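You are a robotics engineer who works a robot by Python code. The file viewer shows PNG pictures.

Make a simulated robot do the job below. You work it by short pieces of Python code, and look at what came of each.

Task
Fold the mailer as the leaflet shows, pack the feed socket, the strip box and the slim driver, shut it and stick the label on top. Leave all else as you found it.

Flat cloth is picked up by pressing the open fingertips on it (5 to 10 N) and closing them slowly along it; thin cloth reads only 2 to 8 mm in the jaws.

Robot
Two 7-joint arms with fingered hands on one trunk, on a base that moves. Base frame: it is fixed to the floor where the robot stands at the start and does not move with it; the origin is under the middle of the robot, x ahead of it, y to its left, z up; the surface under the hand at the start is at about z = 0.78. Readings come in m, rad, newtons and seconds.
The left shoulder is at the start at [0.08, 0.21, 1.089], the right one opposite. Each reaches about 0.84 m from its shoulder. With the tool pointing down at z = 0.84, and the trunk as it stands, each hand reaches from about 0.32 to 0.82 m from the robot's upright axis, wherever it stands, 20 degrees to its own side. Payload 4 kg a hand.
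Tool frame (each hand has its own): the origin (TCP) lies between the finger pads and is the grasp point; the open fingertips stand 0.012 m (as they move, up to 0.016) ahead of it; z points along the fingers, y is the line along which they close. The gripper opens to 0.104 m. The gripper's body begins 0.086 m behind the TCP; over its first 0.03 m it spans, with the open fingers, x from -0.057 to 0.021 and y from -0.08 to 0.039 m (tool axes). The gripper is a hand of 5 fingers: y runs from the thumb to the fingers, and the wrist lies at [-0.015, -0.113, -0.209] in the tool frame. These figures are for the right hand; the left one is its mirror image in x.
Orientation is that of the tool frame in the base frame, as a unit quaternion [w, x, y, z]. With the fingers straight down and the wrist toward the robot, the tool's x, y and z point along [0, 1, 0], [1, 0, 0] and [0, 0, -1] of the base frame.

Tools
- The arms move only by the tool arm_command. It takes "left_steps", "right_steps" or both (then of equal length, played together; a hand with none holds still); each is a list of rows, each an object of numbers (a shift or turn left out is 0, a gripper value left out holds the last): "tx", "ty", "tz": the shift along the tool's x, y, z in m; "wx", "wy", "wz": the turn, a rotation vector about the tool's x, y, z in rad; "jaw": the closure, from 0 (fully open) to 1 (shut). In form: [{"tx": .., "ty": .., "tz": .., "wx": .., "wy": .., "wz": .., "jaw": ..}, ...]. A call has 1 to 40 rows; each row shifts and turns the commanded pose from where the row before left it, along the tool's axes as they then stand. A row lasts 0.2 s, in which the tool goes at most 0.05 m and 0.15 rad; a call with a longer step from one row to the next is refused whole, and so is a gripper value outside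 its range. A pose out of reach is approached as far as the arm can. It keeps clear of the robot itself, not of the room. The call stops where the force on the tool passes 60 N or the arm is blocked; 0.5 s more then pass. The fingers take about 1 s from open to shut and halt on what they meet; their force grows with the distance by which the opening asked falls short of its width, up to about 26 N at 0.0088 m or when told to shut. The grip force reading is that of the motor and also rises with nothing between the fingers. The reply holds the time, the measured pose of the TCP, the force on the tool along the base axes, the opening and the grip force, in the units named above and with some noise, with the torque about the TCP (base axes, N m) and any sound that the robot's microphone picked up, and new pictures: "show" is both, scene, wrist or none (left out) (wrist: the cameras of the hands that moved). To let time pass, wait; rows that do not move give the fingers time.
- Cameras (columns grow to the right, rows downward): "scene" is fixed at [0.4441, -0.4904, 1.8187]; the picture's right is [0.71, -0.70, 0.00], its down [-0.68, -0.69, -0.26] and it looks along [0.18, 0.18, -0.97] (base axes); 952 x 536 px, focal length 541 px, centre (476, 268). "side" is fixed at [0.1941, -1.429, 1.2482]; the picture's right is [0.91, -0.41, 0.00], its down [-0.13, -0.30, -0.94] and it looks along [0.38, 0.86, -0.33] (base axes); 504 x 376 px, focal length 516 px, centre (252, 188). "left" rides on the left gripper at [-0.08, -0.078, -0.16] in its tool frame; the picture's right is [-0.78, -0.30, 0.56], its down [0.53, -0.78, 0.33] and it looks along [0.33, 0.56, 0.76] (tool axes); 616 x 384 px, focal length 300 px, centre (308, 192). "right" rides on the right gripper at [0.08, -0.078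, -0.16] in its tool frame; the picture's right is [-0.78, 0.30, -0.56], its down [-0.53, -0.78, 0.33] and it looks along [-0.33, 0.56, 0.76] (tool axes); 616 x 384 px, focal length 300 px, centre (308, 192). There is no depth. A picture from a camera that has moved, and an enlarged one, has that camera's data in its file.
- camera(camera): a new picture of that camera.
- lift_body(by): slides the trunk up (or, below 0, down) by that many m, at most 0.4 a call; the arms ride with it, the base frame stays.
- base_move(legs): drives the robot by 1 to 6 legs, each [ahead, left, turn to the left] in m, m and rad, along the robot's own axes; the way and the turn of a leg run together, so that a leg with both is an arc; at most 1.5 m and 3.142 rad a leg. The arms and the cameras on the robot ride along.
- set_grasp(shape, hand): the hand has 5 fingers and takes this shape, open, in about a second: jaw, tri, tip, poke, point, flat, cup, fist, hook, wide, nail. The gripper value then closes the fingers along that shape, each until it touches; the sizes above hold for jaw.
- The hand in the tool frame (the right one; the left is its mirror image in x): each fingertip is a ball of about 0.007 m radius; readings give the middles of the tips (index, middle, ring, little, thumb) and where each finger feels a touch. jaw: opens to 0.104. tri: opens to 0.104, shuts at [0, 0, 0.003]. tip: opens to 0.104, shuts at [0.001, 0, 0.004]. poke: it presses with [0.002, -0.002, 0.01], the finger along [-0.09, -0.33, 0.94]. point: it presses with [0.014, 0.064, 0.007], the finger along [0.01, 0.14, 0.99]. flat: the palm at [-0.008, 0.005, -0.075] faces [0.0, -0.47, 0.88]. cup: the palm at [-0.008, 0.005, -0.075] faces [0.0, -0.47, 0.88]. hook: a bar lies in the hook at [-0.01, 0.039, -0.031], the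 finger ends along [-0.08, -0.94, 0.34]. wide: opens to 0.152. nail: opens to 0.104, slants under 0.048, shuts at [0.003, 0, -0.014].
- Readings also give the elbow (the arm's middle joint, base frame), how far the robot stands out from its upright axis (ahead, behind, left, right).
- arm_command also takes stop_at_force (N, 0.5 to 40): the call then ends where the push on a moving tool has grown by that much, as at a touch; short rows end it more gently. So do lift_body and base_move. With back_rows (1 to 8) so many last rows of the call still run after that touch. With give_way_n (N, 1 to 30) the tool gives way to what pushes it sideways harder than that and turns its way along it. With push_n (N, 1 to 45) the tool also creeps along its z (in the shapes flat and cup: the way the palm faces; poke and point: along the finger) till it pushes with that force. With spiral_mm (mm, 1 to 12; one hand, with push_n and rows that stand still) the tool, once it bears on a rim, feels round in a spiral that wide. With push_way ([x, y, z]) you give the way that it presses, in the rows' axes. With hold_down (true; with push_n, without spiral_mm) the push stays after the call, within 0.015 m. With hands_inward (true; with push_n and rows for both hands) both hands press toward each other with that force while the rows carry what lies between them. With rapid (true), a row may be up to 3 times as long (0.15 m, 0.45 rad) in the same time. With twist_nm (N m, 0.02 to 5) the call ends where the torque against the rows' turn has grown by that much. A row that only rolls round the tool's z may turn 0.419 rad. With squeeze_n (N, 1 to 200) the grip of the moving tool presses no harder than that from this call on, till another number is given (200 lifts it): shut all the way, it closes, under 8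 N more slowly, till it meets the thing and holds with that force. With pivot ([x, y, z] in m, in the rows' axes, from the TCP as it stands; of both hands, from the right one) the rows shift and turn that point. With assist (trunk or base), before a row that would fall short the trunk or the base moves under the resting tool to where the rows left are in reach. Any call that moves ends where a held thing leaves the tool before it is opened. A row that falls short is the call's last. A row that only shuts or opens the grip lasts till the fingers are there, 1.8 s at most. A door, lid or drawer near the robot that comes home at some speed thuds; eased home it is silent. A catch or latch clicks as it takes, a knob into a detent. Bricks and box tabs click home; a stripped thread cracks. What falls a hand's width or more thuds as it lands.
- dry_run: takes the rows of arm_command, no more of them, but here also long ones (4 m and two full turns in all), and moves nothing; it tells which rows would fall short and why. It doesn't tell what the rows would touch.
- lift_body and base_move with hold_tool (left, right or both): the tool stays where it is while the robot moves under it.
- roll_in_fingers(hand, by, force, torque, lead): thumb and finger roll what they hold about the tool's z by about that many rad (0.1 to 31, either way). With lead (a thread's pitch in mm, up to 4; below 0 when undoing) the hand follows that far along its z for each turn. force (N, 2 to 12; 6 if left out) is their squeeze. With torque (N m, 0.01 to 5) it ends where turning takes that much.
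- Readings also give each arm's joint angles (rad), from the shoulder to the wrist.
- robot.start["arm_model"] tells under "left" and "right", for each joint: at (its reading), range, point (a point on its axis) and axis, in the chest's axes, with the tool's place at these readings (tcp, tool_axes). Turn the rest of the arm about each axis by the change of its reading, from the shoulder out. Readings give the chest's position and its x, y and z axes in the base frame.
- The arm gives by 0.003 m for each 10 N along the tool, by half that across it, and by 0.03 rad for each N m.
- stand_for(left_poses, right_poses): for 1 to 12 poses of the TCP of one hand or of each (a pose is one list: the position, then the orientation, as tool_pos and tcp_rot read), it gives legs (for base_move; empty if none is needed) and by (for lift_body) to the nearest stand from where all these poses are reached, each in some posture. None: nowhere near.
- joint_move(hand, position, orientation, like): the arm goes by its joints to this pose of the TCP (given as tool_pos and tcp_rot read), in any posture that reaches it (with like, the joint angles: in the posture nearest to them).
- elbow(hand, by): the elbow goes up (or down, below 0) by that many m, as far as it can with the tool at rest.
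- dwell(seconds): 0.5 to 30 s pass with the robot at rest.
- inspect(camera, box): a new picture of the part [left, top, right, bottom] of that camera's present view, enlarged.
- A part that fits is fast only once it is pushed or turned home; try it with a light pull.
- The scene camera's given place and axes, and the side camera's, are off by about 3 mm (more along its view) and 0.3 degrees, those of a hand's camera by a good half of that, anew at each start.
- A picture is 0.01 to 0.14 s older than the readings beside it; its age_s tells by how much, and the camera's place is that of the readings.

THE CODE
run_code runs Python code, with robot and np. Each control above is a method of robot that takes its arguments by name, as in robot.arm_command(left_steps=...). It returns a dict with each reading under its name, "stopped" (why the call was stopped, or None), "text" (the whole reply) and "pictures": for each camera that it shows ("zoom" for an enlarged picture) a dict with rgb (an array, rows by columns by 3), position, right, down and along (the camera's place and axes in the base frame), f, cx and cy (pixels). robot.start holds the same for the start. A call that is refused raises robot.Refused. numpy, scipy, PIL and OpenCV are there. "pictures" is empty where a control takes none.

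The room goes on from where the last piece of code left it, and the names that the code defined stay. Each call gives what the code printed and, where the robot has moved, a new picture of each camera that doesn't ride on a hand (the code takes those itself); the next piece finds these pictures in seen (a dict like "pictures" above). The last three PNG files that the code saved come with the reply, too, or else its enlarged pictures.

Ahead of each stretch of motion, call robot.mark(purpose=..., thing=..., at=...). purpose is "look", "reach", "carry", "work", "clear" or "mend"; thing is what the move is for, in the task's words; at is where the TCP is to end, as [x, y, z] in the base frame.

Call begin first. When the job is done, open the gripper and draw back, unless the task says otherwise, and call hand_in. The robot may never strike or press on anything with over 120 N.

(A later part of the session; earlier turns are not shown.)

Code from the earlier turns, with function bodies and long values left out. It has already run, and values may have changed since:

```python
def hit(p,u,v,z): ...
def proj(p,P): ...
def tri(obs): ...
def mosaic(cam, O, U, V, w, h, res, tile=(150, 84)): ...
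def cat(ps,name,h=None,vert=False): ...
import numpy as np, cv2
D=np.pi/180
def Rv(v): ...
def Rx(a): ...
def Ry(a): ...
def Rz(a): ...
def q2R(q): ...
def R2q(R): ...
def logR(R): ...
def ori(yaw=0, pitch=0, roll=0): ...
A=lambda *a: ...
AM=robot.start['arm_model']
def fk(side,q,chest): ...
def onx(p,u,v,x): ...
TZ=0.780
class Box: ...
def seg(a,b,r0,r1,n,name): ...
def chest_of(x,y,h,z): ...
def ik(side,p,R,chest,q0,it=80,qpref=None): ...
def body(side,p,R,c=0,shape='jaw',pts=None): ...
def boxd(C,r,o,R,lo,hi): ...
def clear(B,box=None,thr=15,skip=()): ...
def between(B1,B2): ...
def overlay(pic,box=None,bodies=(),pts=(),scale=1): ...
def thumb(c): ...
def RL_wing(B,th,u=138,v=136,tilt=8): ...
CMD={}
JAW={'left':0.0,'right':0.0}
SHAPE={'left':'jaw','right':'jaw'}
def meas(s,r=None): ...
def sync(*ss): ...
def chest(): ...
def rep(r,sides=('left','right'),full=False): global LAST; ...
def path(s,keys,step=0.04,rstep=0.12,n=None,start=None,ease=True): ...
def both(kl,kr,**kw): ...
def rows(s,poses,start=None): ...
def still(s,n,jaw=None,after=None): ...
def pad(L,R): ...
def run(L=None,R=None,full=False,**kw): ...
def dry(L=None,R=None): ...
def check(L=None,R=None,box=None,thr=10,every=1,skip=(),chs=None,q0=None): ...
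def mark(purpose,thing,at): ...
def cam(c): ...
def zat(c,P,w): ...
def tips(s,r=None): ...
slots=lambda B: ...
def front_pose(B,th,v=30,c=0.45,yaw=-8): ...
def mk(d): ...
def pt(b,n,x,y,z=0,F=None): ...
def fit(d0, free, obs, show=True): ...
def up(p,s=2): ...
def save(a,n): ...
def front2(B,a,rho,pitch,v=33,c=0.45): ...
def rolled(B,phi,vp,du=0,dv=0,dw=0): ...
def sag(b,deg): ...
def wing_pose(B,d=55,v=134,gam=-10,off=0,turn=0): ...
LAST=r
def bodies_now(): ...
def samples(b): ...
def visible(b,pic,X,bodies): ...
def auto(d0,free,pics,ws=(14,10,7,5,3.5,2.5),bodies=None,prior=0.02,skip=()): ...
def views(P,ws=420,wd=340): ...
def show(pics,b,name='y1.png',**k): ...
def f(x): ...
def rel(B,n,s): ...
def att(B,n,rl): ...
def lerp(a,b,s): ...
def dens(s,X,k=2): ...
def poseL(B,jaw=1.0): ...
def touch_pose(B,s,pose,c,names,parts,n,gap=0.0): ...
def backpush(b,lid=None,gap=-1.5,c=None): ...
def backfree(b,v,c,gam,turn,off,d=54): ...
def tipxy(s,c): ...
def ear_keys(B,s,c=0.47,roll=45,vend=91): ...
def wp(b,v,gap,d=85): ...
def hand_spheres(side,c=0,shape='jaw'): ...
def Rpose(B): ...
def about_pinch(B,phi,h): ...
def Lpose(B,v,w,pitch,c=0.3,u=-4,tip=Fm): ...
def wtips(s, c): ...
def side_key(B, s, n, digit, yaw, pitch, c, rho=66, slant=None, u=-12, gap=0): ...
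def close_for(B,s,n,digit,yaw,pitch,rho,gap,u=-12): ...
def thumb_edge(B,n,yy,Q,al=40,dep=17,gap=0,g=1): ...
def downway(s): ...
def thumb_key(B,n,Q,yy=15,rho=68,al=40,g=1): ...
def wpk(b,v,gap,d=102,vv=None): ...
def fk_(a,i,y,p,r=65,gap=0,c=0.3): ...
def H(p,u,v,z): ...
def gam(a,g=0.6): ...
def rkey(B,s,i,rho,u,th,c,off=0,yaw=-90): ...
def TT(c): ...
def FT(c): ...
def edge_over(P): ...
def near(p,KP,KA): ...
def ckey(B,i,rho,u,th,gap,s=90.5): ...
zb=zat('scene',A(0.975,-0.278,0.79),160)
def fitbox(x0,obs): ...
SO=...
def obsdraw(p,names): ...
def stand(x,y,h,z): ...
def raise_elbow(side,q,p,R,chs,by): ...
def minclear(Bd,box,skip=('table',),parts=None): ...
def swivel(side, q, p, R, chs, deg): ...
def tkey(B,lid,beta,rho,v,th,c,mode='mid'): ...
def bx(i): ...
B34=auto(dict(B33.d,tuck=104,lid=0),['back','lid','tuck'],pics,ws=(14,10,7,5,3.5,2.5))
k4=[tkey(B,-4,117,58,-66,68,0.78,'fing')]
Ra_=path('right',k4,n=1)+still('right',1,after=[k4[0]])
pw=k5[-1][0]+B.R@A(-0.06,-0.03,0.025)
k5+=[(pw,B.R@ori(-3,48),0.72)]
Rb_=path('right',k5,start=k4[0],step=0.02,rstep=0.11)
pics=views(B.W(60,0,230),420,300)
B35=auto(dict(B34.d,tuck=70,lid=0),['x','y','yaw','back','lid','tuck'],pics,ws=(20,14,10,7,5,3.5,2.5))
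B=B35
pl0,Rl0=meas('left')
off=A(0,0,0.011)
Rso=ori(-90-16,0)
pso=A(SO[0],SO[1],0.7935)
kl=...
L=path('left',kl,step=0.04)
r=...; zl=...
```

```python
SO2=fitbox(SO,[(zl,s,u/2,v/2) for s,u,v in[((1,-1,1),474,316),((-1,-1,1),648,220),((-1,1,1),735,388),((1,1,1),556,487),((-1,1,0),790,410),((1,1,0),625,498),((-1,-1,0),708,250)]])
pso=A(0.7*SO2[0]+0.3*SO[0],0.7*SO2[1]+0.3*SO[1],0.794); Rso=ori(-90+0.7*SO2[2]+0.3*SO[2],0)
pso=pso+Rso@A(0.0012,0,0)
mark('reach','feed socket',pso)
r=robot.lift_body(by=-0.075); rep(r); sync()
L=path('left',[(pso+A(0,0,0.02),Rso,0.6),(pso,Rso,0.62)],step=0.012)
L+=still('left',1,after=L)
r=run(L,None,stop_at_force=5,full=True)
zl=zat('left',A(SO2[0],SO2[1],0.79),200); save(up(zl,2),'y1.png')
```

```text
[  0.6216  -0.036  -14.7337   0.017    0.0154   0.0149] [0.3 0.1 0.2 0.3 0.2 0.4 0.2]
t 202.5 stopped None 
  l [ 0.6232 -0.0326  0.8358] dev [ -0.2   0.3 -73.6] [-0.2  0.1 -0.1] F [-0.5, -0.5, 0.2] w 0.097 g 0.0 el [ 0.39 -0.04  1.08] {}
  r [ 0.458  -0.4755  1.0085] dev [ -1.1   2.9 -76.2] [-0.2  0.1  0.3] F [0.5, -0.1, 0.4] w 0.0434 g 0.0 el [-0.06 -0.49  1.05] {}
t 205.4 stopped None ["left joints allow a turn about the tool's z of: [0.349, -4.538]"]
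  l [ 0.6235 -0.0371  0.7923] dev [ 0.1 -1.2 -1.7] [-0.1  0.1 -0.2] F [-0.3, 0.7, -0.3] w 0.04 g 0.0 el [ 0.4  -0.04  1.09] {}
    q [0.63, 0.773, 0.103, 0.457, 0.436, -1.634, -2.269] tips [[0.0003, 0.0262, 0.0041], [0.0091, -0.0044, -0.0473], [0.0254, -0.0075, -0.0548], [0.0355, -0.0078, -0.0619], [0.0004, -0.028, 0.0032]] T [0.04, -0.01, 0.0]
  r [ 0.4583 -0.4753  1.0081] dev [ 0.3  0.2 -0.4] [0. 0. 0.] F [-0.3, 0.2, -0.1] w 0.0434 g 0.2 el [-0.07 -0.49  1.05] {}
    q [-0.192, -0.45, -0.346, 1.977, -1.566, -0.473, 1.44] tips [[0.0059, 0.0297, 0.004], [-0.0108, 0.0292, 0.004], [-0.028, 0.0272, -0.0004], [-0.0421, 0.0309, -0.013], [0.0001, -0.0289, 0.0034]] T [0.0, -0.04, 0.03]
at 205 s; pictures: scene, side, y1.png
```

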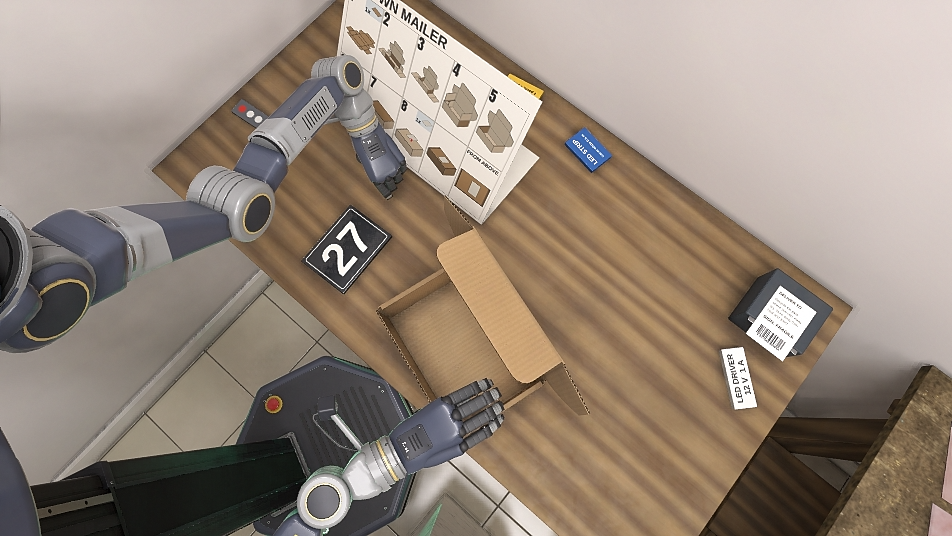

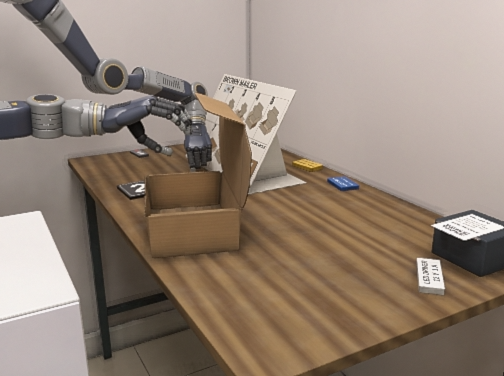

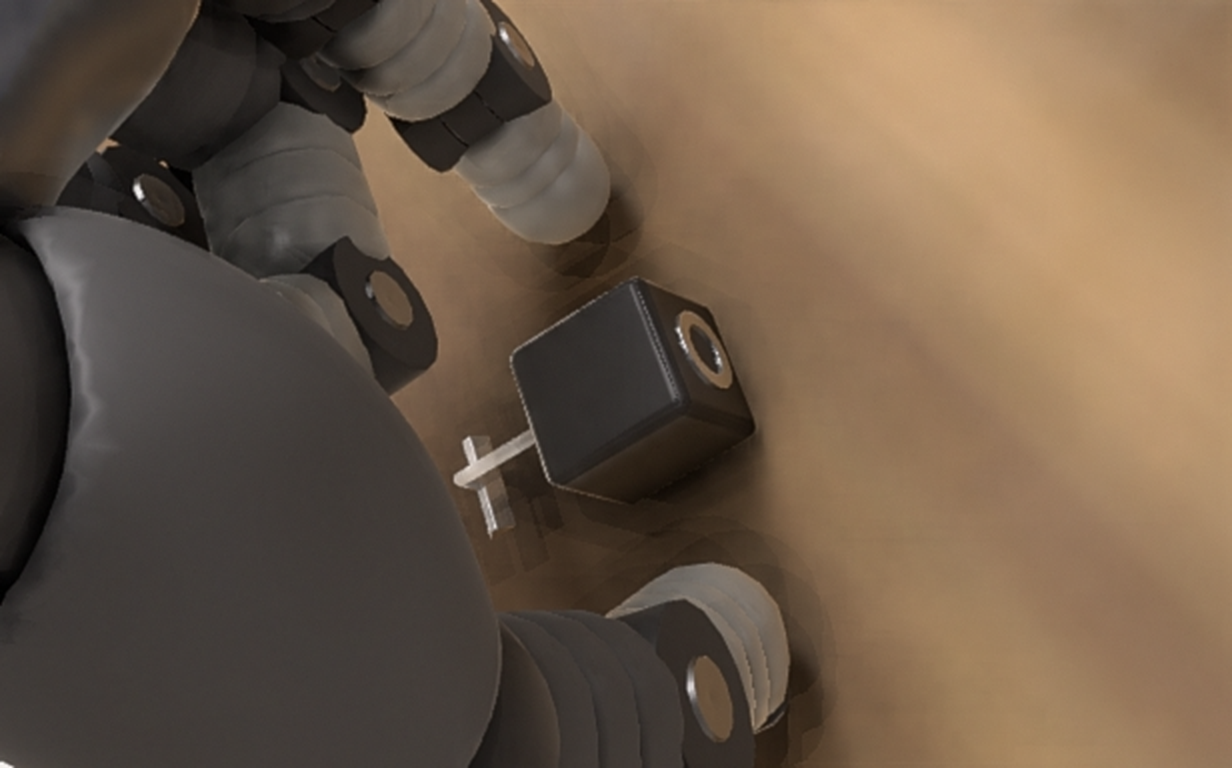

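```python
mark('reach','feed socket',pso)
r=run(still('left',2,jaw=1.0),None,squeeze_n=10,full=True)
if 0.008<r['left_gripper_width']<0.02:
    mark('carry','feed socket',B.W(-48,66,14))
    r=robot.lift_body(by=0.075); rep(r); sync()
zl=zat('left',meas('left')[0],200); save(up(zl,2),'y1.png')
```

```text
t 207.5 stopped None ["left joints allow a turn about the tool's z of: [0.349, -4.538]"]
  l [ 0.6235 -0.0371  0.7923] dev [ 0.1 -1.2 -1.7] [-0.1  0.1 -0.2] F [-0.8, 1.0, 0.2] w 0.0104 g 10.0 el [ 0.4  -0.04  1.09] {'left_mean force': [0.13, -0.02, 0.03], 'left_touch': [[-0.0013, 0.0072, 0.004], None, None, None, [-0.0003, -0.009, 0.003]]}
    q [0.63, 0.775, 0.103, 0.457, 0.436, -1.634, -2.269] tips [[-0.0015, 0.011, 0.0037], [0.0098, -0.0042, -0.0546], [0.0243, -0.0076, -0.0618], [0.0362, -0.0083, -0.0678], [-0.0001, -0.0134, 0.0025]] T [0.0, 0.02, 0.04]
  r [ 0.4583 -0.4753  1.008 ] dev [ 0.3  0.2 -0.5] [0. 0. 0.] F [0.1, -0.1, 0.4] w 0.0434 g 0.1 el [-0.07 -0.49  1.05] {'right_mean force': [0.07, -0.08, 0.09]}
    q [-0.192, -0.45, -0.346, 1.977, -1.566, -0.473, 1.44] tips [[0.0059, 0.0297, 0.004], [-0.0108, 0.0292, 0.004], [-0.028, 0.0272, -0.0004], [-0.0421, 0.0309, -0.013], [0.0001, -0.0289, 0.0034]] T [-0.02, -0.02, -0.02]
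t 209.0 stopped None 
  l [ 0.623  -0.0379  0.869 ] dev [-0.4 -2.  75. ] [-0.1  0.1 -0.2] F [-0.5, 0.0, -0.3] w 0.0088 g 10.0 el [ 0.39 -0.04  1.16] {'left_touch': [[-0.0022, 0.0078, 0.0037], None, None, None, [-0.0008, -0.0087, 0.0031]]}
  r [ 0.4585 -0.4768  1.0844] dev [ 0.5 -1.3 75.9] [0.1 0.  0.1] F [-0.2, 0.1, -0.7] w 0.0434 g 0.2 el [-0.06 -0.49  1.13] {}
at 209 s; pictures: scene, side, y1.png
```

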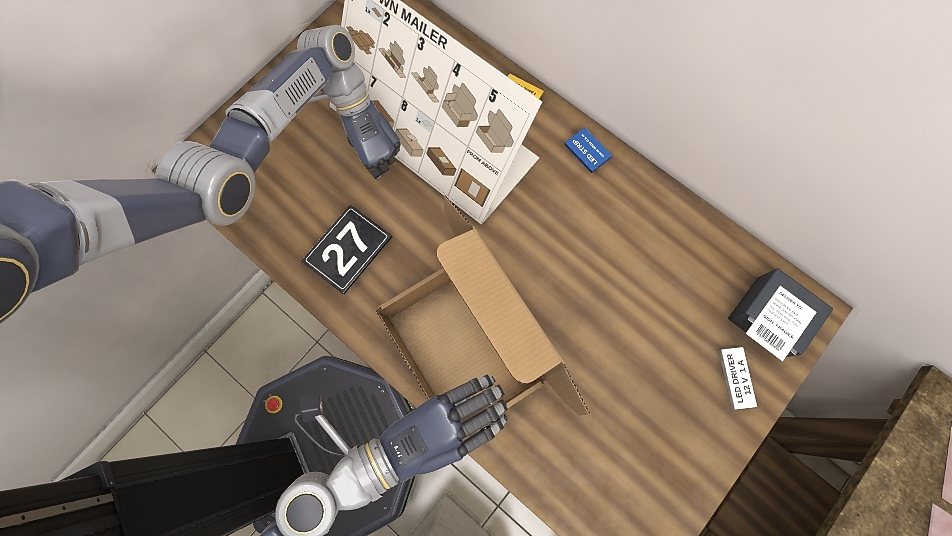

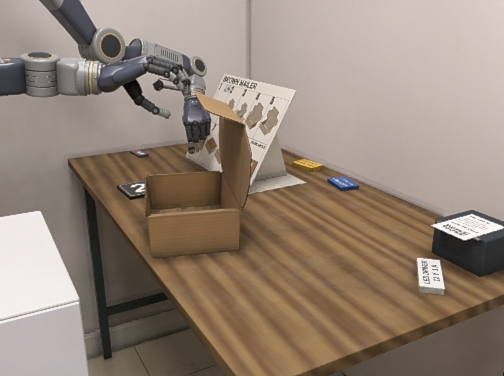

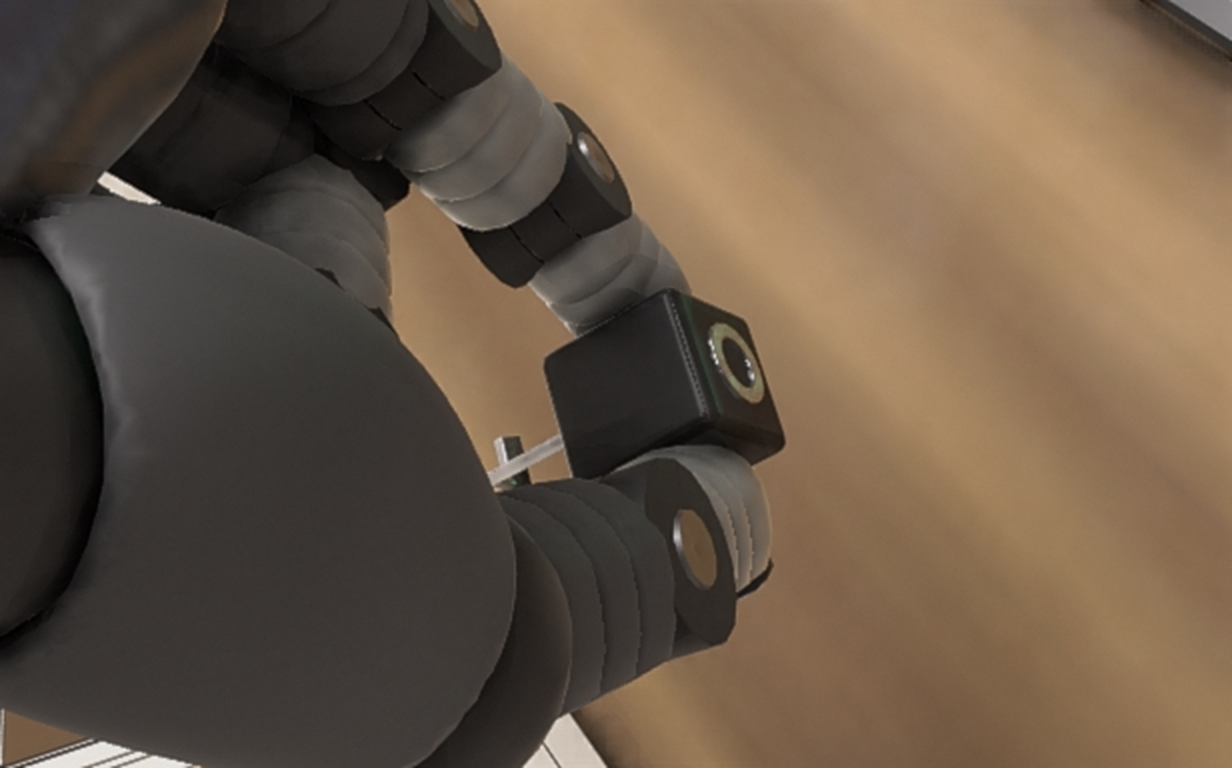

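```python
Rp=B.R@ori(-90,0); pp=B.W(-48,65,12.3)
kl=[(A(0.565,-0.115,0.912),Rso,1.0),(B.W(-44,150,134),Rp,1.0),(B.W(-48,85,126),Rp,1.0),(B.W(-48,66,80),Rp,1.0),(B.W(-48,65,21),Rp,1.0)]
L=path('left',kl,step=0.035)
check(L,None,B,thr=20)
mark('carry','feed socket',pp)
r=run(L,None)
if not r['stopped']:
    r=run(path('left',[(pp-A(0,0,0.001),Rp,1.0)],n=3,ease=False),None,stop_at_force=2.5,full=True)
zl=zat('left',meas('left')[0],260); save(up(zl,2),'y1.png')
```

```text
n 14 hands (143, 'cam', 'cam', 10) q {'l': [0.05, 0.17, -0.13, 1.08, 0.71, -1.22, -1.65], 'r': [-0.19, -0.45, -0.34, 1.98, -1.55, -0.46, 1.43]}
{'l thumb-table': '12@13[13-13]', 'l fing-table': '12@13[13-13]', 'l thumb-base': '10@13[13-13]', 'l fing-base': '10@13[13-13]', 'l thumb-eFL': '19@13[13-13]', 'l thumb-pL': '15@13[13-13]', 'l thumb-iL': '14@13[13-13]'}
t 212.3 stopped None ["left joints allow a turn about the tool's z of: [1.92, -1.047]"]
  l [ 0.4723 -0.317   0.8021] dev [ 2.3  0.  -1.4] [0.2 0.1 0. ] F [-0.2, 0.7, 0.3] w 0.0094 g 9.7 el [ 0.24 -0.11  1.09] {'left_touch': [[-0.0026, 0.0069, 0.0043], None, None, None, [-0.0016, -0.0087, 0.0036]]}
  r [ 0.4586 -0.4782  1.0838] dev [ 0.1 -1.4 -0.6] [ 0.  -0.  -0.1] F [0.0, -0.3, -0.3] w 0.0434 g 0.0 el [-0.06 -0.49  1.13] {}
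t 213.5 stopped stopped in row 3 (left hand): the force on the tool changed by as much as was asked; the commanded pose now lies on the row's line, as far along as the tool got ["left joints allow a turn about the tool's z of: [1.92, -1.047]", "stopped in row 3 (left hand): the force on the tool changed by as much as was asked; the commanded pose now lies on the row's line, as far along as the tool got"]
  l [ 0.4709 -0.3167  0.7963] dev [0.9 0.3 2.5] [ 0.2 -0.   0. ] F [0.1, 0.5, -0.6] w 0.0093 g 9.5 el [ 0.24 -0.11  1.09] {'left_touch': [[-0.0022, 0.0071, 0.0036], None, None, None, [-0.0023, -0.0093, 0.0022]]}
    q [0.005, 0.175, -0.073, 1.051, 0.7, -1.21, -1.674] tips [[-0.0015, 0.011, 0.0037], [0.009, -0.0028, -0.0588], [0.0252, -0.0054, -0.0651], [0.0374, -0.0063, -0.0699], [-0.0025, -0.0136, 0.0037]] T [0.02, 0.01, 0.0]
  r [ 0.459  -0.4784  1.0838] dev [ 0.5 -1.6 -0.6] [ 0.  -0.  -0.1] F [-0.4, 0.1, 0.4] w 0.0434 g 0.0 el [-0.06 -0.49  1.13] {}
    q [-0.188, -0.447, -0.347, 1.977, -1.559, -0.471, 1.433] tips [[0.0059, 0.0297, 0.004], [-0.0108, 0.0292, 0.004], [-0.028, 0.0272, -0.0004], [-0.0421, 0.0309, -0.013], [0.0001, -0.0289, 0.0034]] T [-0.03, -0.01, 0.0]
at 214 s; pictures: scene, side, y1.png
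```

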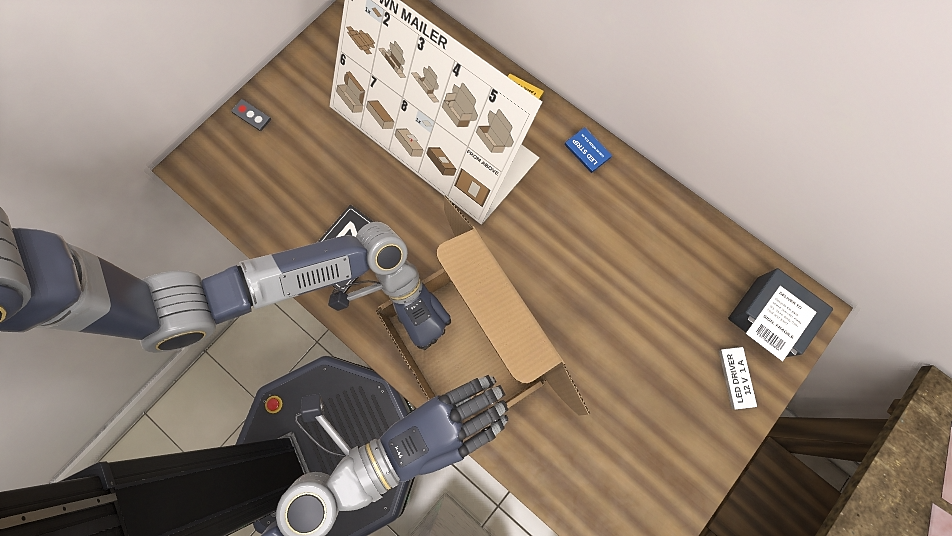

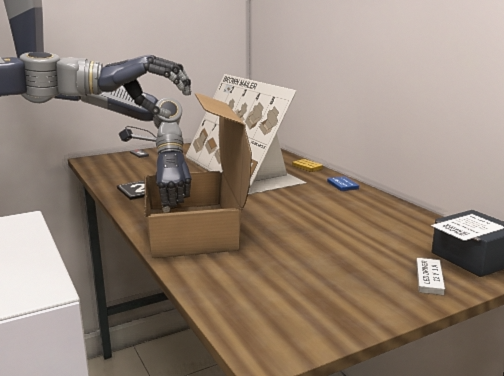

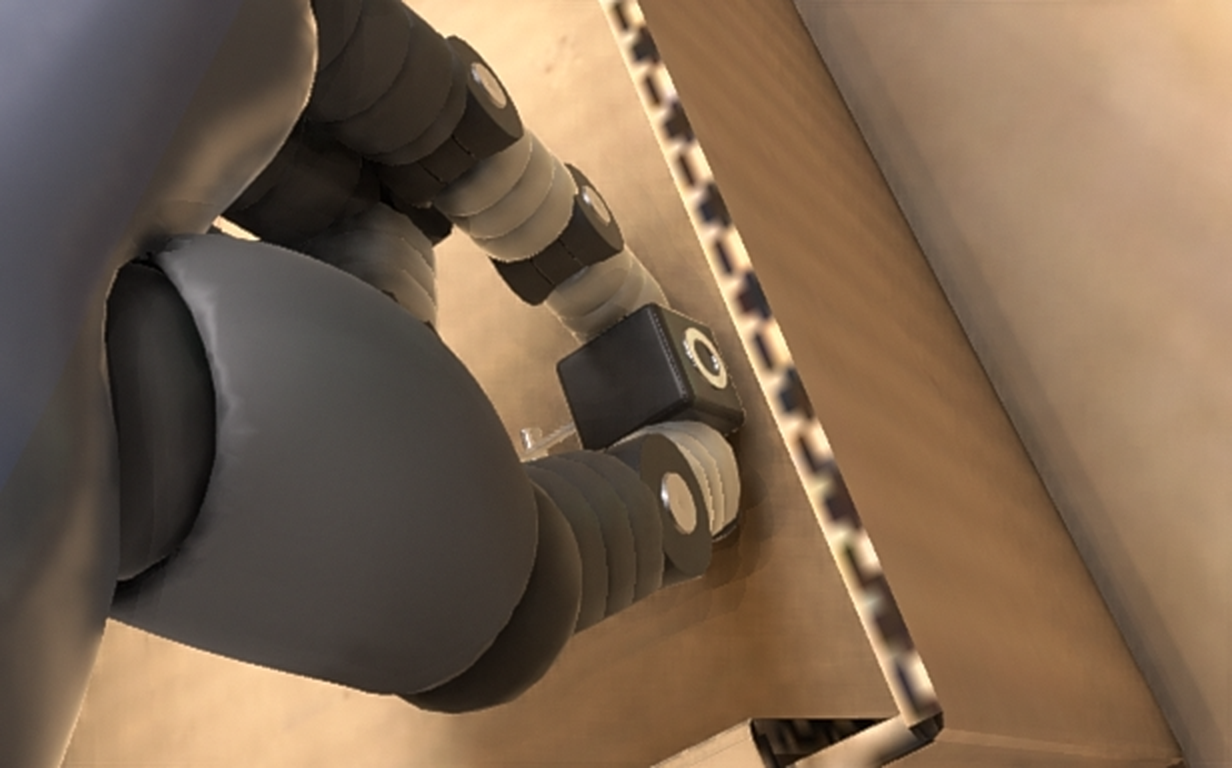

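```python
sync('left'); p0,R0c=CMD['left']
ppark=A(0.45,-0.15,1.04); Rpark=ori(-80,5)
L=[(p0,R0c,0.68)]+path('left',[(p0+A(0,0,0.05),R0c,0.68),(B.W(-50,75,130),R0c,0.66),(ppark,Rpark,0.6)],start=(p0,R0c,0.68),step=0.042)
check(L,None,B,thr=15)
mark('clear','feed socket',ppark)
r=run(L,None)
pics=views(B.W(0,0,100),380,300)
B36=auto(B35.d,['x','y','yaw','back','lid','tuck'],pics,ws=(7,5,3.5,2.5)); show(pics,B36); B=B36
```

```text
n 10 hands (132, 'cam', 'cam', 4) q {'l': [0.38, 0.02, 0.26, 2.01, 0.81, -2.01, -1.36], 'r': [-0.18, -0.44, -0.35, 1.97, -1.54, -0.47, 1.42]}
{'l thumb-table': '6@0[0-0]', 'l fing-table': '5@0[0-0]', 'l thumb-base': '3@0[0-0]', 'l fing-base': '3@0[0-0]', 'l thumb-eFL': '15@0[0-0]', 'l thumb-pL': '12@0[0-0]', 'l thumb-iL': '11@0[0-0]'}
t 216.8 stopped None ["left joints allow a turn about the tool's z of: [0.0, -2.443]"]
  l [ 0.4491 -0.1499  1.0382] dev [-0.9  0.1 -1.8] [-0.1  0.1  0.1] F [-0.5, -0.6, -0.2] w 0.0412 g 0.1 el [ 0.19 -0.11  1.09] {}
  r [ 0.4585 -0.4777  1.084 ] dev [ 0.  -0.9 -0.4] [ 0.  -0.  -0.1] F [-0.4, -0.2, -0.3] w 0.0434 g 0.0 el [-0.06 -0.49  1.13] {}
{'x': 0.5022, 'y': -0.3913, 'yaw': -12.9, 'front': 87.0, 'back': 86.0, 'eBL': 91.3, 'eFL': 94.0, 'eBR': 91.5, 'eFR': 88.4, 'sL': 90, 'z': 0, 'rol': 0, 'pitch': 0, 'iL': 179, 'wL': 2.3, 'sR': 90, 'iR': 179, 'lid': -0.3, 'tuck': 71.4, 'wR': -0.7} inl 0.84 n 591
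at 217 s; pictures: scene, side, y1.png
```

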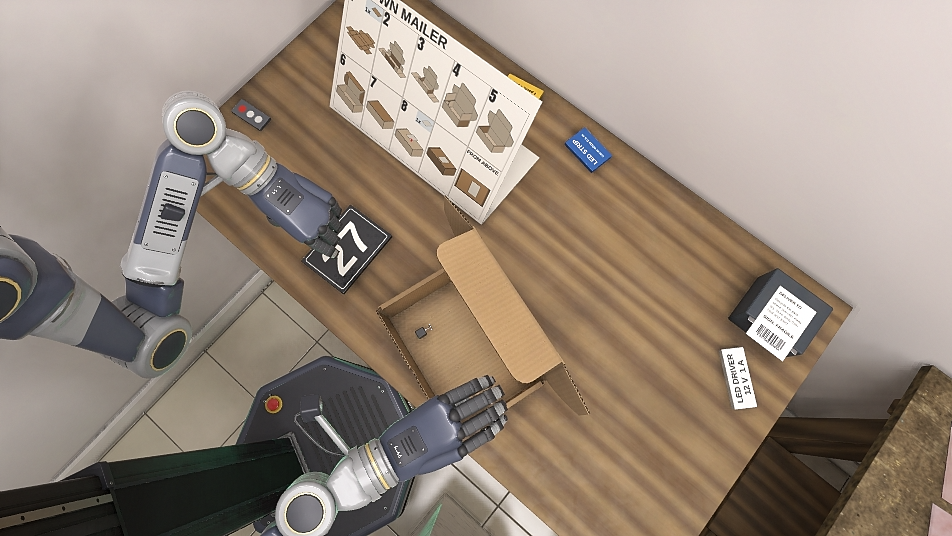

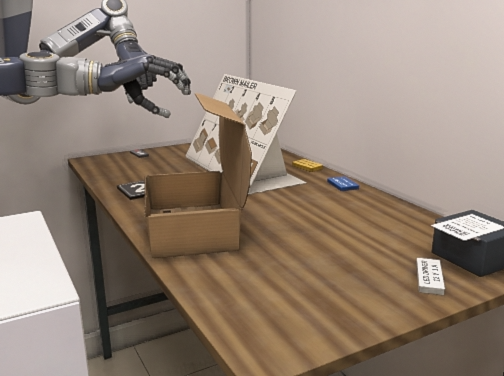

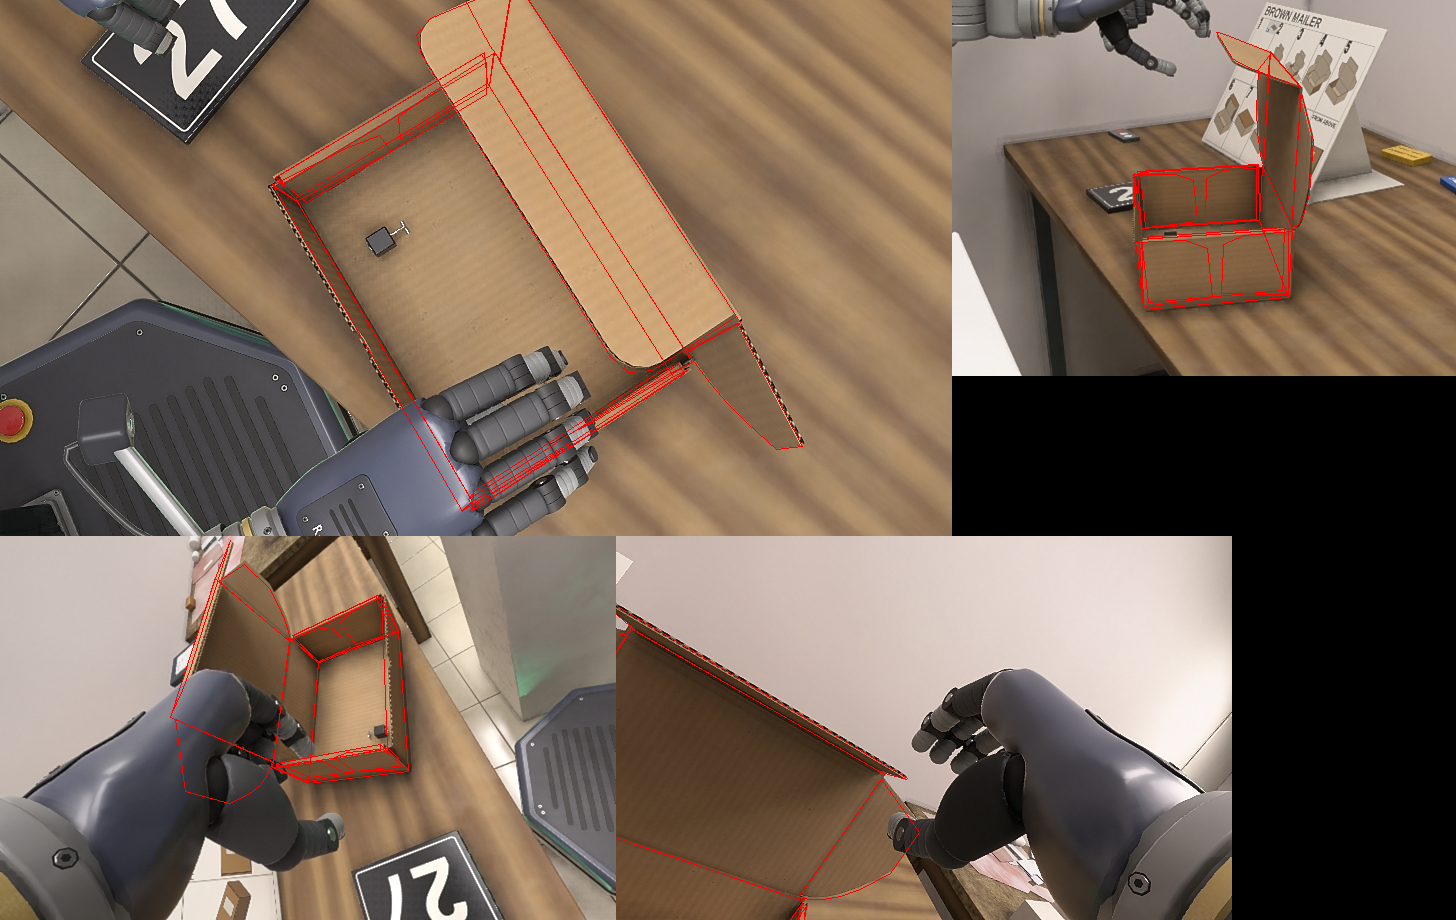

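```python
pS=A(0.9845,-0.279,0.7925)+Rz(-5.4)@A(0,-0.004,0); RS=ori(-5.4,0)
RD=ori(51.3-90,0); pD=A(0.8348,-0.792,0.7925)+RD@A(0.008,0,0)
pS2=B.W(12,47,12.5); RS2=B.R@ori(0,0); pD2=B.W(15,-42,12.5)
pq=lambda p,R:[*map(float,p),*R2q(R)]
print(robot.stand_for(right_poses=[pq(pS,RS),pq(pS2,RS2),pq(pS2+A(0,0,0.11),RS2),pq(pD,RD),pq(pD2,RS2)])['text'])
print(robot.stand_for(right_poses=[pq(pS2,RS2),pq(pS2+A(0,0,0.11),RS2),pq(pD,RD),pq(pD2,RS2)])['text'])
def emu(side,poses,chs):
    Rc,pc=chest(); T=Rc@chs[0].T
    X=[(pc+T@(p-chs[1]),T@R,JAW[side]) for p,R,*_ in poses]
    return robot.dry_run(**{side+'_steps':rows(side,X)})['text'].split('\n'+side+' fingertips')[0]
for S in[(0.31,-0.22,20,1.39),(0.28,-0.22,15,1.33),(0.30,-0.25,8,1.33),(0.24,-0.26,5,1.30),(0.20,-0.26,0,1.25)]:
    print(S,emu('right',[(B.W(-20,-260,140),RS2),(B.W(-20,-100,130),RS2),(B.W(-10,40,125),RS2),(pS2,RS2),(pS2+A(0,0,0.1),RS2),(pD2,RS2)],stand(*S)))
```

```text
legs: [[0.3, 0.075, 0.0], [0.0, 0.0, 0.524]]
by: -0.2
legs: [[0.3, 0.075, 0.0], [0.0, 0.0, 0.262]]
by: -0.1
(0.31, -0.22, 20, 1.39) right hand would fall short: row 1, 2 (row 1: joint 2, 7 at its end (1 is at the shoulder); short by 0.114 m and 0.192 rad; another posture of the arm reaches the last pose; with assist the robot looks for a place from which the rows are in reach)
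(0.28, -0.22, 15, 1.33) right hand would fall short: row 1, 2 (row 1: joint 1, 2 at its end (1 is at the shoulder); short by 0.299 m and 0.524 rad; another posture of the arm reaches the last pose; with assist the robot looks for a place from which the rows are in reach)
(0.3, -0.25, 8, 1.33) right hand would fall short: row 1, 2 (row 1: joint 1, 2 at its end (1 is at the shoulder); short by 0.262 m and 0.489 rad; another posture of the arm reaches the last pose; with assist the robot looks for a place from which the rows are in reach)
(0.24, -0.26, 5, 1.3) right hand would fall short: row 2, 3 (row 2: the arm would meet the robot's body; short by 0.02 m and 0.0 rad; another posture of the arm reaches the last pose; with assist the robot looks for a place from which the rows are in reach)
(0.2, -0.26, 0, 1.25) right hand would fall short: row 2, 3 (row 2: the arm would meet the robot's body; short by 0.045 m and 0.0 rad; another posture of the arm reaches the last pose; with assist the robot looks for a place from which the rows are in reach)
at 217 s; pictures: scene, side
```

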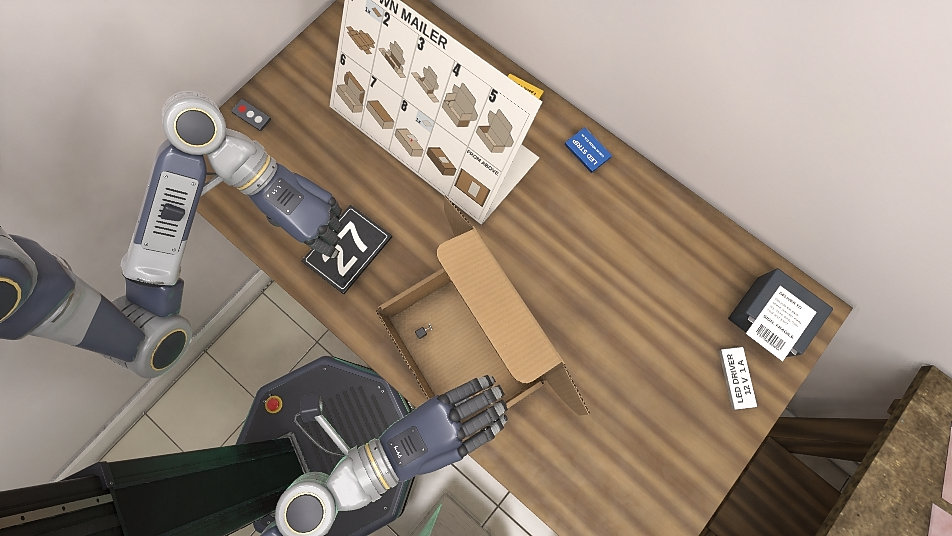

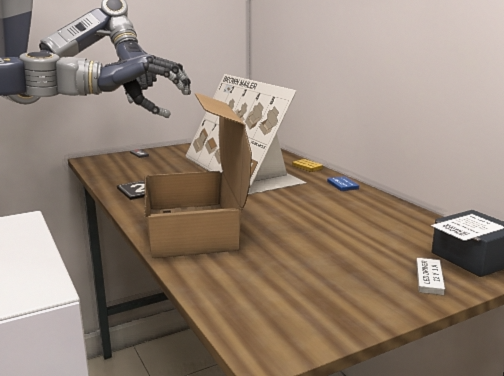

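```python
def sim(side,poses,chs,q,box,thr=40,verbose=False,skip=('table',),parts=None):
    worst={}; rg=np.array(AM[side]['range']); mg=9; mq=None; emax=0; qs=[]
    for i,(p,R,j) in enumerate(poses):
        c=chs(i) if callable(chs) else chs
        q,e,pts=ik(side,p,R,c,q,it=25); emax=max(emax,e); qs.append(q)
        m=np.minimum(q-rg[:,0],rg[:,1]-q)
        if m.min()<mg: mg=m.min(); mq=(i,int(m.argmin())+1)
        for k,v in clear(body(side,p,R,j,'jaw',pts),box(i) if callable(box) else box,thr,skip).items():
            if parts is None or k.split('-')[0] in parts:
                if k not in worst or v<worst[k][0]: worst[k]=(v,i)
        if verbose: print(i,q.round(2),'el',((pts[3]-c[1])@c[0]).round(2),'wr',((pts[5]-c[1])@c[0]).round(2))
    print('  n',len(poses),'err',round(emax,4),'margin',round(mg,2),mq,'q',q.round(2),'el',pts[3].round(2),sorted(worst.items(),key=lambda t:t[1])[:7])
    return q
SHAPE['right']='jaw'
for S in[(0.31,-0.22,20,1.39),(0.30,-0.21,22,1.38)]:
    chs=stand(*S); print(S)
    pA=A(0.86,-0.40,1.08); RA=ori(-5,12)
    qA,a=swivel('right',A(-0.6,-0.1,0.1,1.5,0,-0.8,0),pA,RA,chs,65); print(' pre',qA.round(2),a)
    P1=path('right',[(pS+A(-0.02,-0.03,0.14),RS,0.28),(pS+A(0,0,0.05),RS,0.28),(pS,RS,0.28)],start=(pA,RA,0.28))
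    q=sim('right',P1,chs,qA,B)
    P2=path('right',[(pS+A(-0.005,-0.01,0.06),RS,0.46),(A(0.90,-0.48,0.91),ori(-8,0),0.46),(A(0.72,-0.69,0.92),ori(-12,0),0.46),(B.W(-10,-290,138),RS2,0.46),(B.W(-22,-130,132),RS2,0.46),(B.W(-8,30,122),RS2,0.46),(pS2+A(0,0,0.06),RS2,0.46),(pS2,RS2,0.46)],start=(pS,RS,0.46))
    q=sim('right',P2,chs,q,B,verbose=S[0]==0.31)
SHAPE['right']='wide'
```

```text
(0.31, -0.22, 20, 1.39)
 pre [ 1.59  0.96 -1.8   2.03  0.22 -1.16  1.03] 63.66056249326552
  n 10 err 0.0001 margin 0.38 (0, 1) q [ 0.39  0.79 -1.46  0.42  0.3  -0.49  1.23] el [ 0.66 -0.42  1.18] [('fing-wall', (14, 8)), ('cam-leaf', (18, 6)), ('wrist-leaf', (20, 8)), ('fore-leaf', (23, 8)), ('cam-leafback', (36, 9))]
0 [ 0.51  0.79 -1.48  0.6   0.28 -0.6   1.2 ] el [ 0.25 -0.33 -0.21] wr [ 0.5  -0.26 -0.36]
1 [ 0.6   0.8  -1.5   0.75  0.27 -0.68  1.17] el [ 0.24 -0.35 -0.21] wr [ 0.5  -0.26 -0.34]
2 [ 0.67  0.81 -1.51  0.84  0.27 -0.73  1.15] el [ 0.23 -0.36 -0.21] wr [ 0.49 -0.26 -0.33]
3 [ 0.75  0.8  -1.53  0.93  0.27 -0.77  1.12] el [ 0.22 -0.37 -0.21] wr [ 0.48 -0.27 -0.31]
4 [ 0.86  0.8  -1.56  1.02  0.27 -0.8   1.09] el [ 0.2  -0.38 -0.21] wr [ 0.47 -0.29 -0.3 ]
5 [ 0.98  0.79 -1.59  1.11  0.27 -0.82  1.04] el [ 0.18 -0.4  -0.21] wr [ 0.45 -0.31 -0.29]
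6 [ 1.12  0.79 -1.64  1.2   0.28 -0.83  0.98] el [ 0.15 -0.41 -0.21] wr [ 0.43 -0.33 -0.29]
7 [ 1.26  0.79 -1.68  1.27  0.31 -0.82  0.91] el [ 0.12 -0.42 -0.21] wr [ 0.41 -0.36 -0.28]
8 [ 1.4   0.81 -1.74  1.33  0.35 -0.79  0.85] el [ 0.1  -0.43 -0.2 ] wr [ 0.38 -0.38 -0.27]
9 [ 1.52  0.83 -1.79  1.38  0.39 -0.77  0.79] el [ 0.07 -0.43 -0.2 ] wr [ 0.36 -0.4  -0.27]
10 [ 1.63  0.86 -1.84  1.41  0.43 -0.73  0.74] el [ 0.05 -0.44 -0.19] wr [ 0.34 -0.43 -0.27]
11 [ 1.73  0.91 -1.9   1.43  0.5  -0.68  0.69] el [ 0.02 -0.44 -0.18] wr [ 0.31 -0.45 -0.27]
12 [ 1.82  0.98 -1.97  1.44  0.59 -0.6   0.64] el [-0.   -0.45 -0.16] wr [ 0.28 -0.47 -0.27]
13 [ 1.87  1.11 -2.08  1.44  0.67 -0.48  0.68] el [-0.02 -0.47 -0.12] wr [ 0.25 -0.5  -0.26]
14 [ 1.87  1.27 -2.24  1.43  0.69 -0.32  0.82] el [-0.02 -0.48 -0.08] wr [ 0.21 -0.52 -0.26]
15 [ 1.87  1.36 -2.36  1.42  0.64 -0.2   0.96] el [-0.02 -0.49 -0.05] wr [ 0.19 -0.53 -0.26]
16 [ 1.87  1.4  -2.43  1.44  0.51 -0.12  1.1 ] el [-0.02 -0.49 -0.03] wr [ 0.17 -0.53 -0.26]
17 [ 1.87  1.42 -2.46  1.48  0.28 -0.1   1.28] el [-0.02 -0.49 -0.03] wr [ 0.17 -0.52 -0.26]
18 [ 1.87  1.44 -2.5   1.56 -0.07 -0.09  1.55] el [-0.02 -0.49 -0.02] wr [ 0.16 -0.5  -0.26]
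19 [ 1.87  1.44 -2.55  1.67 -0.43 -0.08  1.73] el [-0.02 -0.49 -0.02] wr [ 0.16 -0.46 -0.26]
20 [ 1.87  1.41 -2.57  1.83 -0.68  0.04  1.58] el [-0.02 -0.49 -0.03] wr [ 0.17 -0.41 -0.25]
21 [ 1.87  1.45 -2.57  1.93 -0.28  0.36  0.7 ] el [-0.02 -0.49 -0.02] wr [ 0.17 -0.39 -0.23]
22 [ 1.87  1.63 -2.57  2.1   0.51  0.82 -0.27] el [-0.02 -0.49  0.03] wr [ 0.16 -0.38 -0.18]
23 [ 1.87  1.65 -2.57  1.88  0.52  1.59 -0.13] el [-0.02 -0.49  0.04] wr [ 0.15 -0.45 -0.2 ]
24 [ 1.87  1.69 -2.57  1.97  0.3   1.4  -0.3 ] el [-0.02 -0.49  0.05] wr [ 0.15 -0.43 -0.19]
25 [ 1.87  1.64 -2.57  1.86  0.32  1.56 -0.22] el [-0.02 -0.49  0.04] wr [ 0.15 -0.45 -0.21]
26 [ 1.87  1.6  -2.57  1.88  0.31  1.54 -0.31] el [-0.02 -0.49  0.03] wr [ 0.16 -0.44 -0.21]
27 [ 1.87  1.5  -2.57  1.85  0.34  1.68 -0.39] el [-0.02 -0.49 -0.  ] wr [ 0.16 -0.43 -0.23]
28 [ 1.87  1.38 -2.57  1.84  0.37  1.82 -0.53] el [-0.02 -0.49 -0.04] wr [ 0.17 -0.4  -0.25]
29 [ 1.87  1.21 -2.57  1.83  0.48  2.01 -0.76] el [-0.02 -0.48 -0.09] wr [ 0.18 -0.36 -0.28]
30 [ 1.87  0.97 -2.57  1.97  0.51  2.01 -1.56] el [-0.01 -0.45 -0.16] wr [ 0.2  -0.27 -0.27]
31 [ 1.78  0.53 -2.57  2.3   0.84  2.01 -3.  ] el [ 0.03 -0.37 -0.25] wr [ 0.2  -0.14 -0.15]
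32 [ 0.81  0.41 -2.57  2.06  1.9   2.01 -1.66] el [ 0.16 -0.32 -0.27] wr [ 0.08 -0.03 -0.21]
33 [ 1.87  1.6  -2.57  2.25 -0.01  2.01  0.16] el [-0.02 -0.49  0.03] wr [ 0.15 -0.34 -0.16]
34 [ 1.87  0.81 -2.57  2.26  0.3   0.99 -1.9 ] el [ 0.   -0.43 -0.19] wr [ 0.2  -0.2  -0.19]
35 [ 1.87  1.28 -2.57  2.5   2.02  1.94 -0.57] el [-0.02 -0.49 -0.07] wr [ 0.15 -0.24 -0.13]
36 [ 1.19  1.   -2.57  2.32 -2.86  1.55 -0.8 ] el [ 0.16 -0.46 -0.15] wr [ 0.17 -0.16 -0.18]
37 [ 0.19  0.88 -2.57  1.94 -2.86  1.71  0.14] el [ 0.31 -0.27 -0.18] wr [ 0.1  -0.07 -0.27]
38 [ 0.04  0.87 -2.57  1.84 -2.77  1.62  0.23] el [ 0.32 -0.23 -0.18] wr [ 0.09 -0.07 -0.3 ]
39 [ 0.04  0.83 -2.57  1.75 -2.78  1.57  0.22] el [ 0.31 -0.23 -0.19] wr [ 0.1  -0.06 -0.32]
40 [ 0.06  0.78 -2.57  1.66 -2.8   1.53  0.19] el [ 0.3  -0.23 -0.2 ] wr [ 0.1  -0.06 -0.34]
  n 41 err 0.9888 margin 0.0 (14, 1) q [ 0.06  0.78 -2.57  1.66 -2.8   1.53  0.19] el [ 0.67 -0.34  1.19] [('fing-base', (1, 40)), ('fore-tuck', (2, 40)), ('thumb-base', (2, 40)), ('cam-leaf', (6, 4)), ('upper-tuck', (14, 32)), ('fing-wall', (20, 0)), ('wrist-leaf', (21, 0))]
(0.3, -0.21, 22, 1.38)
 pre [ 1.66  0.99 -1.76  2.03  0.28 -1.14  0.99] 64.76769785525968
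  n 10 err 0.0001 margin 0.32 (0, 1) q [ 0.51  0.79 -1.48  0.49  0.31 -0.51  1.18] el [ 0.66 -0.42  1.17] [('fing-wall', (14, 8)), ('cam-leaf', (18, 6)), ('wrist-leaf', (20, 8)), ('fore-leaf', (23, 8)), ('cam-leafback', (36, 9))]
  n 41 err 1.0396 margin 0.0 (14, 1) q [ 1.87  1.13 -2.57  2.2   2.14  1.85 -0.48] el [ 0.46 -0.65  1.27] [('fing-base', (1, 40)), ('fore-tuck', (2, 39)), ('thumb-base', (2, 40)), ('cam-leaf', (6, 4)), ('fore-lid', (16, 39)), ('upper-tuck', (17, 36)), ('fing-wall', (20, 0))]
at 217 s; pictures: none, as the robot has not moved
```

```python
print('table back edge',H(zb,1365-952,0,0.78).round(3),H(zb,1904-952,392,0.78).round(3))
S0=(LAST['robot x, y, heading'][0],LAST['robot x, y, heading'][1],np.degrees(LAST['robot x, y, heading'][2]),chest()[1][2]); print(S0)
S1=(0.315,-0.225,20,1.385)
def xfer(p,R,Sa,Sb):
    ca,cb=stand(*Sa),stand(*Sb); T=cb[0]@ca[0].T; return cb[1]+T@(p-ca[1]),T@R
def leg(Sa,Sb):
    th=(Sb[2]-Sa[2])*D; dl=Rz(-Sa[2]-th/2/D)@A(Sb[0]-Sa[0],Sb[1]-Sa[1],0); k=1 if abs(th)<1e-6 else (th/2)/np.sin(th/2)
    return [float(dl[0]*k),float(dl[1]*k),float(th)]
def along(Sa,lg,t):
    th=lg[2]*t; k=1 if abs(th)<1e-6 else np.sin(th/2)/(th/2); d=Rz(Sa[2]+th/2/D)@A(lg[0],lg[1],0)*t*k
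    return (Sa[0]+d[0],Sa[1]+d[1],Sa[2]+th/D,Sa[3])
S1=(S1[0],S1[1],S1[2],S0[3])
pA=A(0.88,-0.40,1.10); RA=ori(-5,12)
qA,a=swivel('right',A(-0.6,-0.1,0.1,1.5,0,-0.8,0),pA,RA,stand(*S1),58); print(qA.round(2),a)
pA0,RA0=xfer(pA,RA,S1,S0); print(pA0.round(3))
lg=leg(S0,S1); print(lg,along(S0,lg,1))
def armclear(side,q,S,c,box,thr=60):
    p,R,pts,_=fk(side,q,stand(*S)); return sorted(clear(body(side,p,R,c,'jaw',pts),box,thr,()).items(),key=lambda t:t[1])[:3],p.round(2)
q0=np.array(LAST['right_joint angles']); qL=np.array(LAST['left_joint angles'])
print('joint move'); [print('  ',armclear('right',q0+(qA-q0)*t,S0,0.5,B)) for t in np.linspace(0,1,6)]
print('drive'); [print('  ',armclear('right',qA,along(S0,lg,t),0.5,B),armclear('left',qL,along(S0,lg,t),0.5,B)) for t in np.linspace(0,1,8)]
P1=path('right',[(pS+A(0.0,-0.05,0.15),RS,0.51),(pS+A(0,-0.005,0.05),RS,0.51),(pS,RS,0.51)],start=(pA,RA,0.51))
q=sim('right',P1,stand(*S1),qA,B,thr=60)
P3=path('right',[(B.W(-60,-170,200),ori(-25,5),0.63),(B.W(-22,-40,135),RS2,0.63),(B.W(0,40,110),RS2,0.63),(pS2+A(0,0,0.05),RS2,0.63),(pS2,RS2,0.63)],start=(pA0,RA0,0.63))
q=sim('right',P3,stand(*S0),qA,B,thr=30)
```

```text
table back edge [ 1.043 -0.187  0.78 ] [ 1.063 -0.425  0.78 ]
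(0.0709, -0.2753, np.float64(-17.53250853100319), np.float64(1.3878))
[ 1.52  0.89 -1.63  2.02  0.26 -1.25  0.91] 56.61639506653975
[ 0.412 -0.758  1.1  ]
[0.2495646865716183, 0.04584791663049745, 0.6550658503988659] (np.float64(0.315), np.float64(-0.225), np.float64(19.999999999999996), np.float64(1.3878))
joint move
   ([('fing-tuck', 42)], array([ 0.46, -0.48,  1.09]))
   ([('thumb-tuck', 39)], array([ 0.52, -0.53,  1.15]))
   ([], array([ 0.55, -0.58,  1.21]))
   ([], array([ 0.56, -0.63,  1.22]))
   ([], array([ 0.52, -0.69,  1.18]))
   ([], array([ 0.41, -0.76,  1.1 ]))
drive
   ([], array([ 0.41, -0.76,  1.1 ])) ([], array([ 0.45, -0.15,  1.04]))
   ([], array([ 0.49, -0.73,  1.1 ])) ([], array([ 0.47, -0.12,  1.04]))
   ([], array([ 0.57, -0.69,  1.1 ])) ([], array([ 0.49, -0.08,  1.04]))
   ([], array([ 0.64, -0.64,  1.1 ])) ([], array([ 0.51, -0.05,  1.04]))
   ([], array([ 0.71, -0.59,  1.1 ])) ([], array([ 0.52, -0.01,  1.04]))
   ([], array([ 0.77, -0.53,  1.1 ])) ([], array([0.53, 0.03, 1.04]))
   ([], array([ 0.83, -0.47,  1.1 ])) ([], array([0.53, 0.06, 1.04]))
   ([], array([ 0.88, -0.4 ,  1.1 ])) ([], array([0.54, 0.1 , 1.04]))
  n 11 err 0.0001 margin 0.44 (10, 4) q [ 0.41  0.76 -1.39  0.47  0.23 -0.53  1.22] el [ 0.66 -0.43  1.17] [('fing-wall', (14, 10)), ('wrist-leaf', (21, 9)), ('cam-leaf', (22, 7)), ('fore-leaf', (24, 9)), ('cam-leafback', (36, 10)), ('palm-wall', (40, 9))]
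  n 17 err 0.0001 margin 0.32 (2, 1) q [-0.17  0.52 -1.24  0.85 -0.17 -0.86  1.42] el [ 0.22 -0.54  1.13] [('fing-base', (1, 16)), ('thumb-base', (2, 16)), ('fing-back', (21, 16)), ('fing-lid', (24, 14))]
at 217 s; pictures: none, as the robot has not moved
```

```python
mark('reach','strip box',pS)
r=robot.joint_move(hand='right',position=[float(x) for x in pA0],orientation=R2q(RA0),like=[float(x) for x in qA]); rep(r,full=True); sync()
qn=np.array(r['right_joint angles']); worst=min([armclear('right',qn,along(S0,lg,t),0.5,B,200)[0][0][1] for t in np.linspace(0,1,12)]); print('worst',worst)
if not r['stopped'] and worst>35:
    r=robot.base_move(legs=[lg]); rep(r); sync(); print(r['robot x, y, heading'],r['chest position'],r['stands out'])
```

```text
t 221.0 stopped None 
  l [ 0.448  -0.1516  1.0387] dev [-2.  -1.6 -1.3] [0.1 0.2 0.1] F [-0.3, -0.4, -1.0] w 0.0412 g 0.0 el [ 0.19 -0.1   1.09] {}
    q [0.372, 0.009, 0.271, 2.014, 0.812, -2.004, -1.365] tips [[0.0005, 0.0284, 0.0042], [0.0094, -0.0039, -0.0468], [0.0241, -0.0068, -0.0565], [0.0363, -0.008, -0.0622], [0.0001, -0.0282, 0.0028]] T [0.0, 0.03, 0.0]
  r [ 0.412  -0.7578  1.0994] dev [ -46.5 -281.    15. ] [ 17.4  31.7 -26.6] F [-0.4, -0.7, 0.3] w 0.0434 g 0.1 el [ 0.   -0.71  1.19] {}
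    q [1.527, 0.831, -1.604, 2.023, 0.239, -1.258, 0.85] tips [[0.0059, 0.0297, 0.004], [-0.0108, 0.0292, 0.004], [-0.028, 0.0272, -0.0004], [-0.0421, 0.0309, -0.013], [0.0001, -0.0289, 0.0034]] T [0.02, -0.02, -0.01]
worst 86
t 223.8 stopped None 
  l [0.5392 0.1047 1.0385] dev [ 9.120e+01  2.563e+02 -2.000e-01] [-0.1 -0.2 37.5] F [0.1, -0.6, -0.2] w 0.0412 g 0.0 el [ 0.31 -0.01  1.09] {}
  r [ 0.881  -0.4006  1.1005] dev [469.  357.2   1.1] [ 0.1 -0.1 37.7] F [-0.4, 0.0, 0.3] w 0.0434 g 0.1 el [ 0.53 -0.61  1.19] {}
[0.3135, -0.2263, 0.343] [0.3163, -0.2245, 1.3892] [0.525, 0.27, 0.413, 0.508]
at 224 s; pictures: scene, side
```

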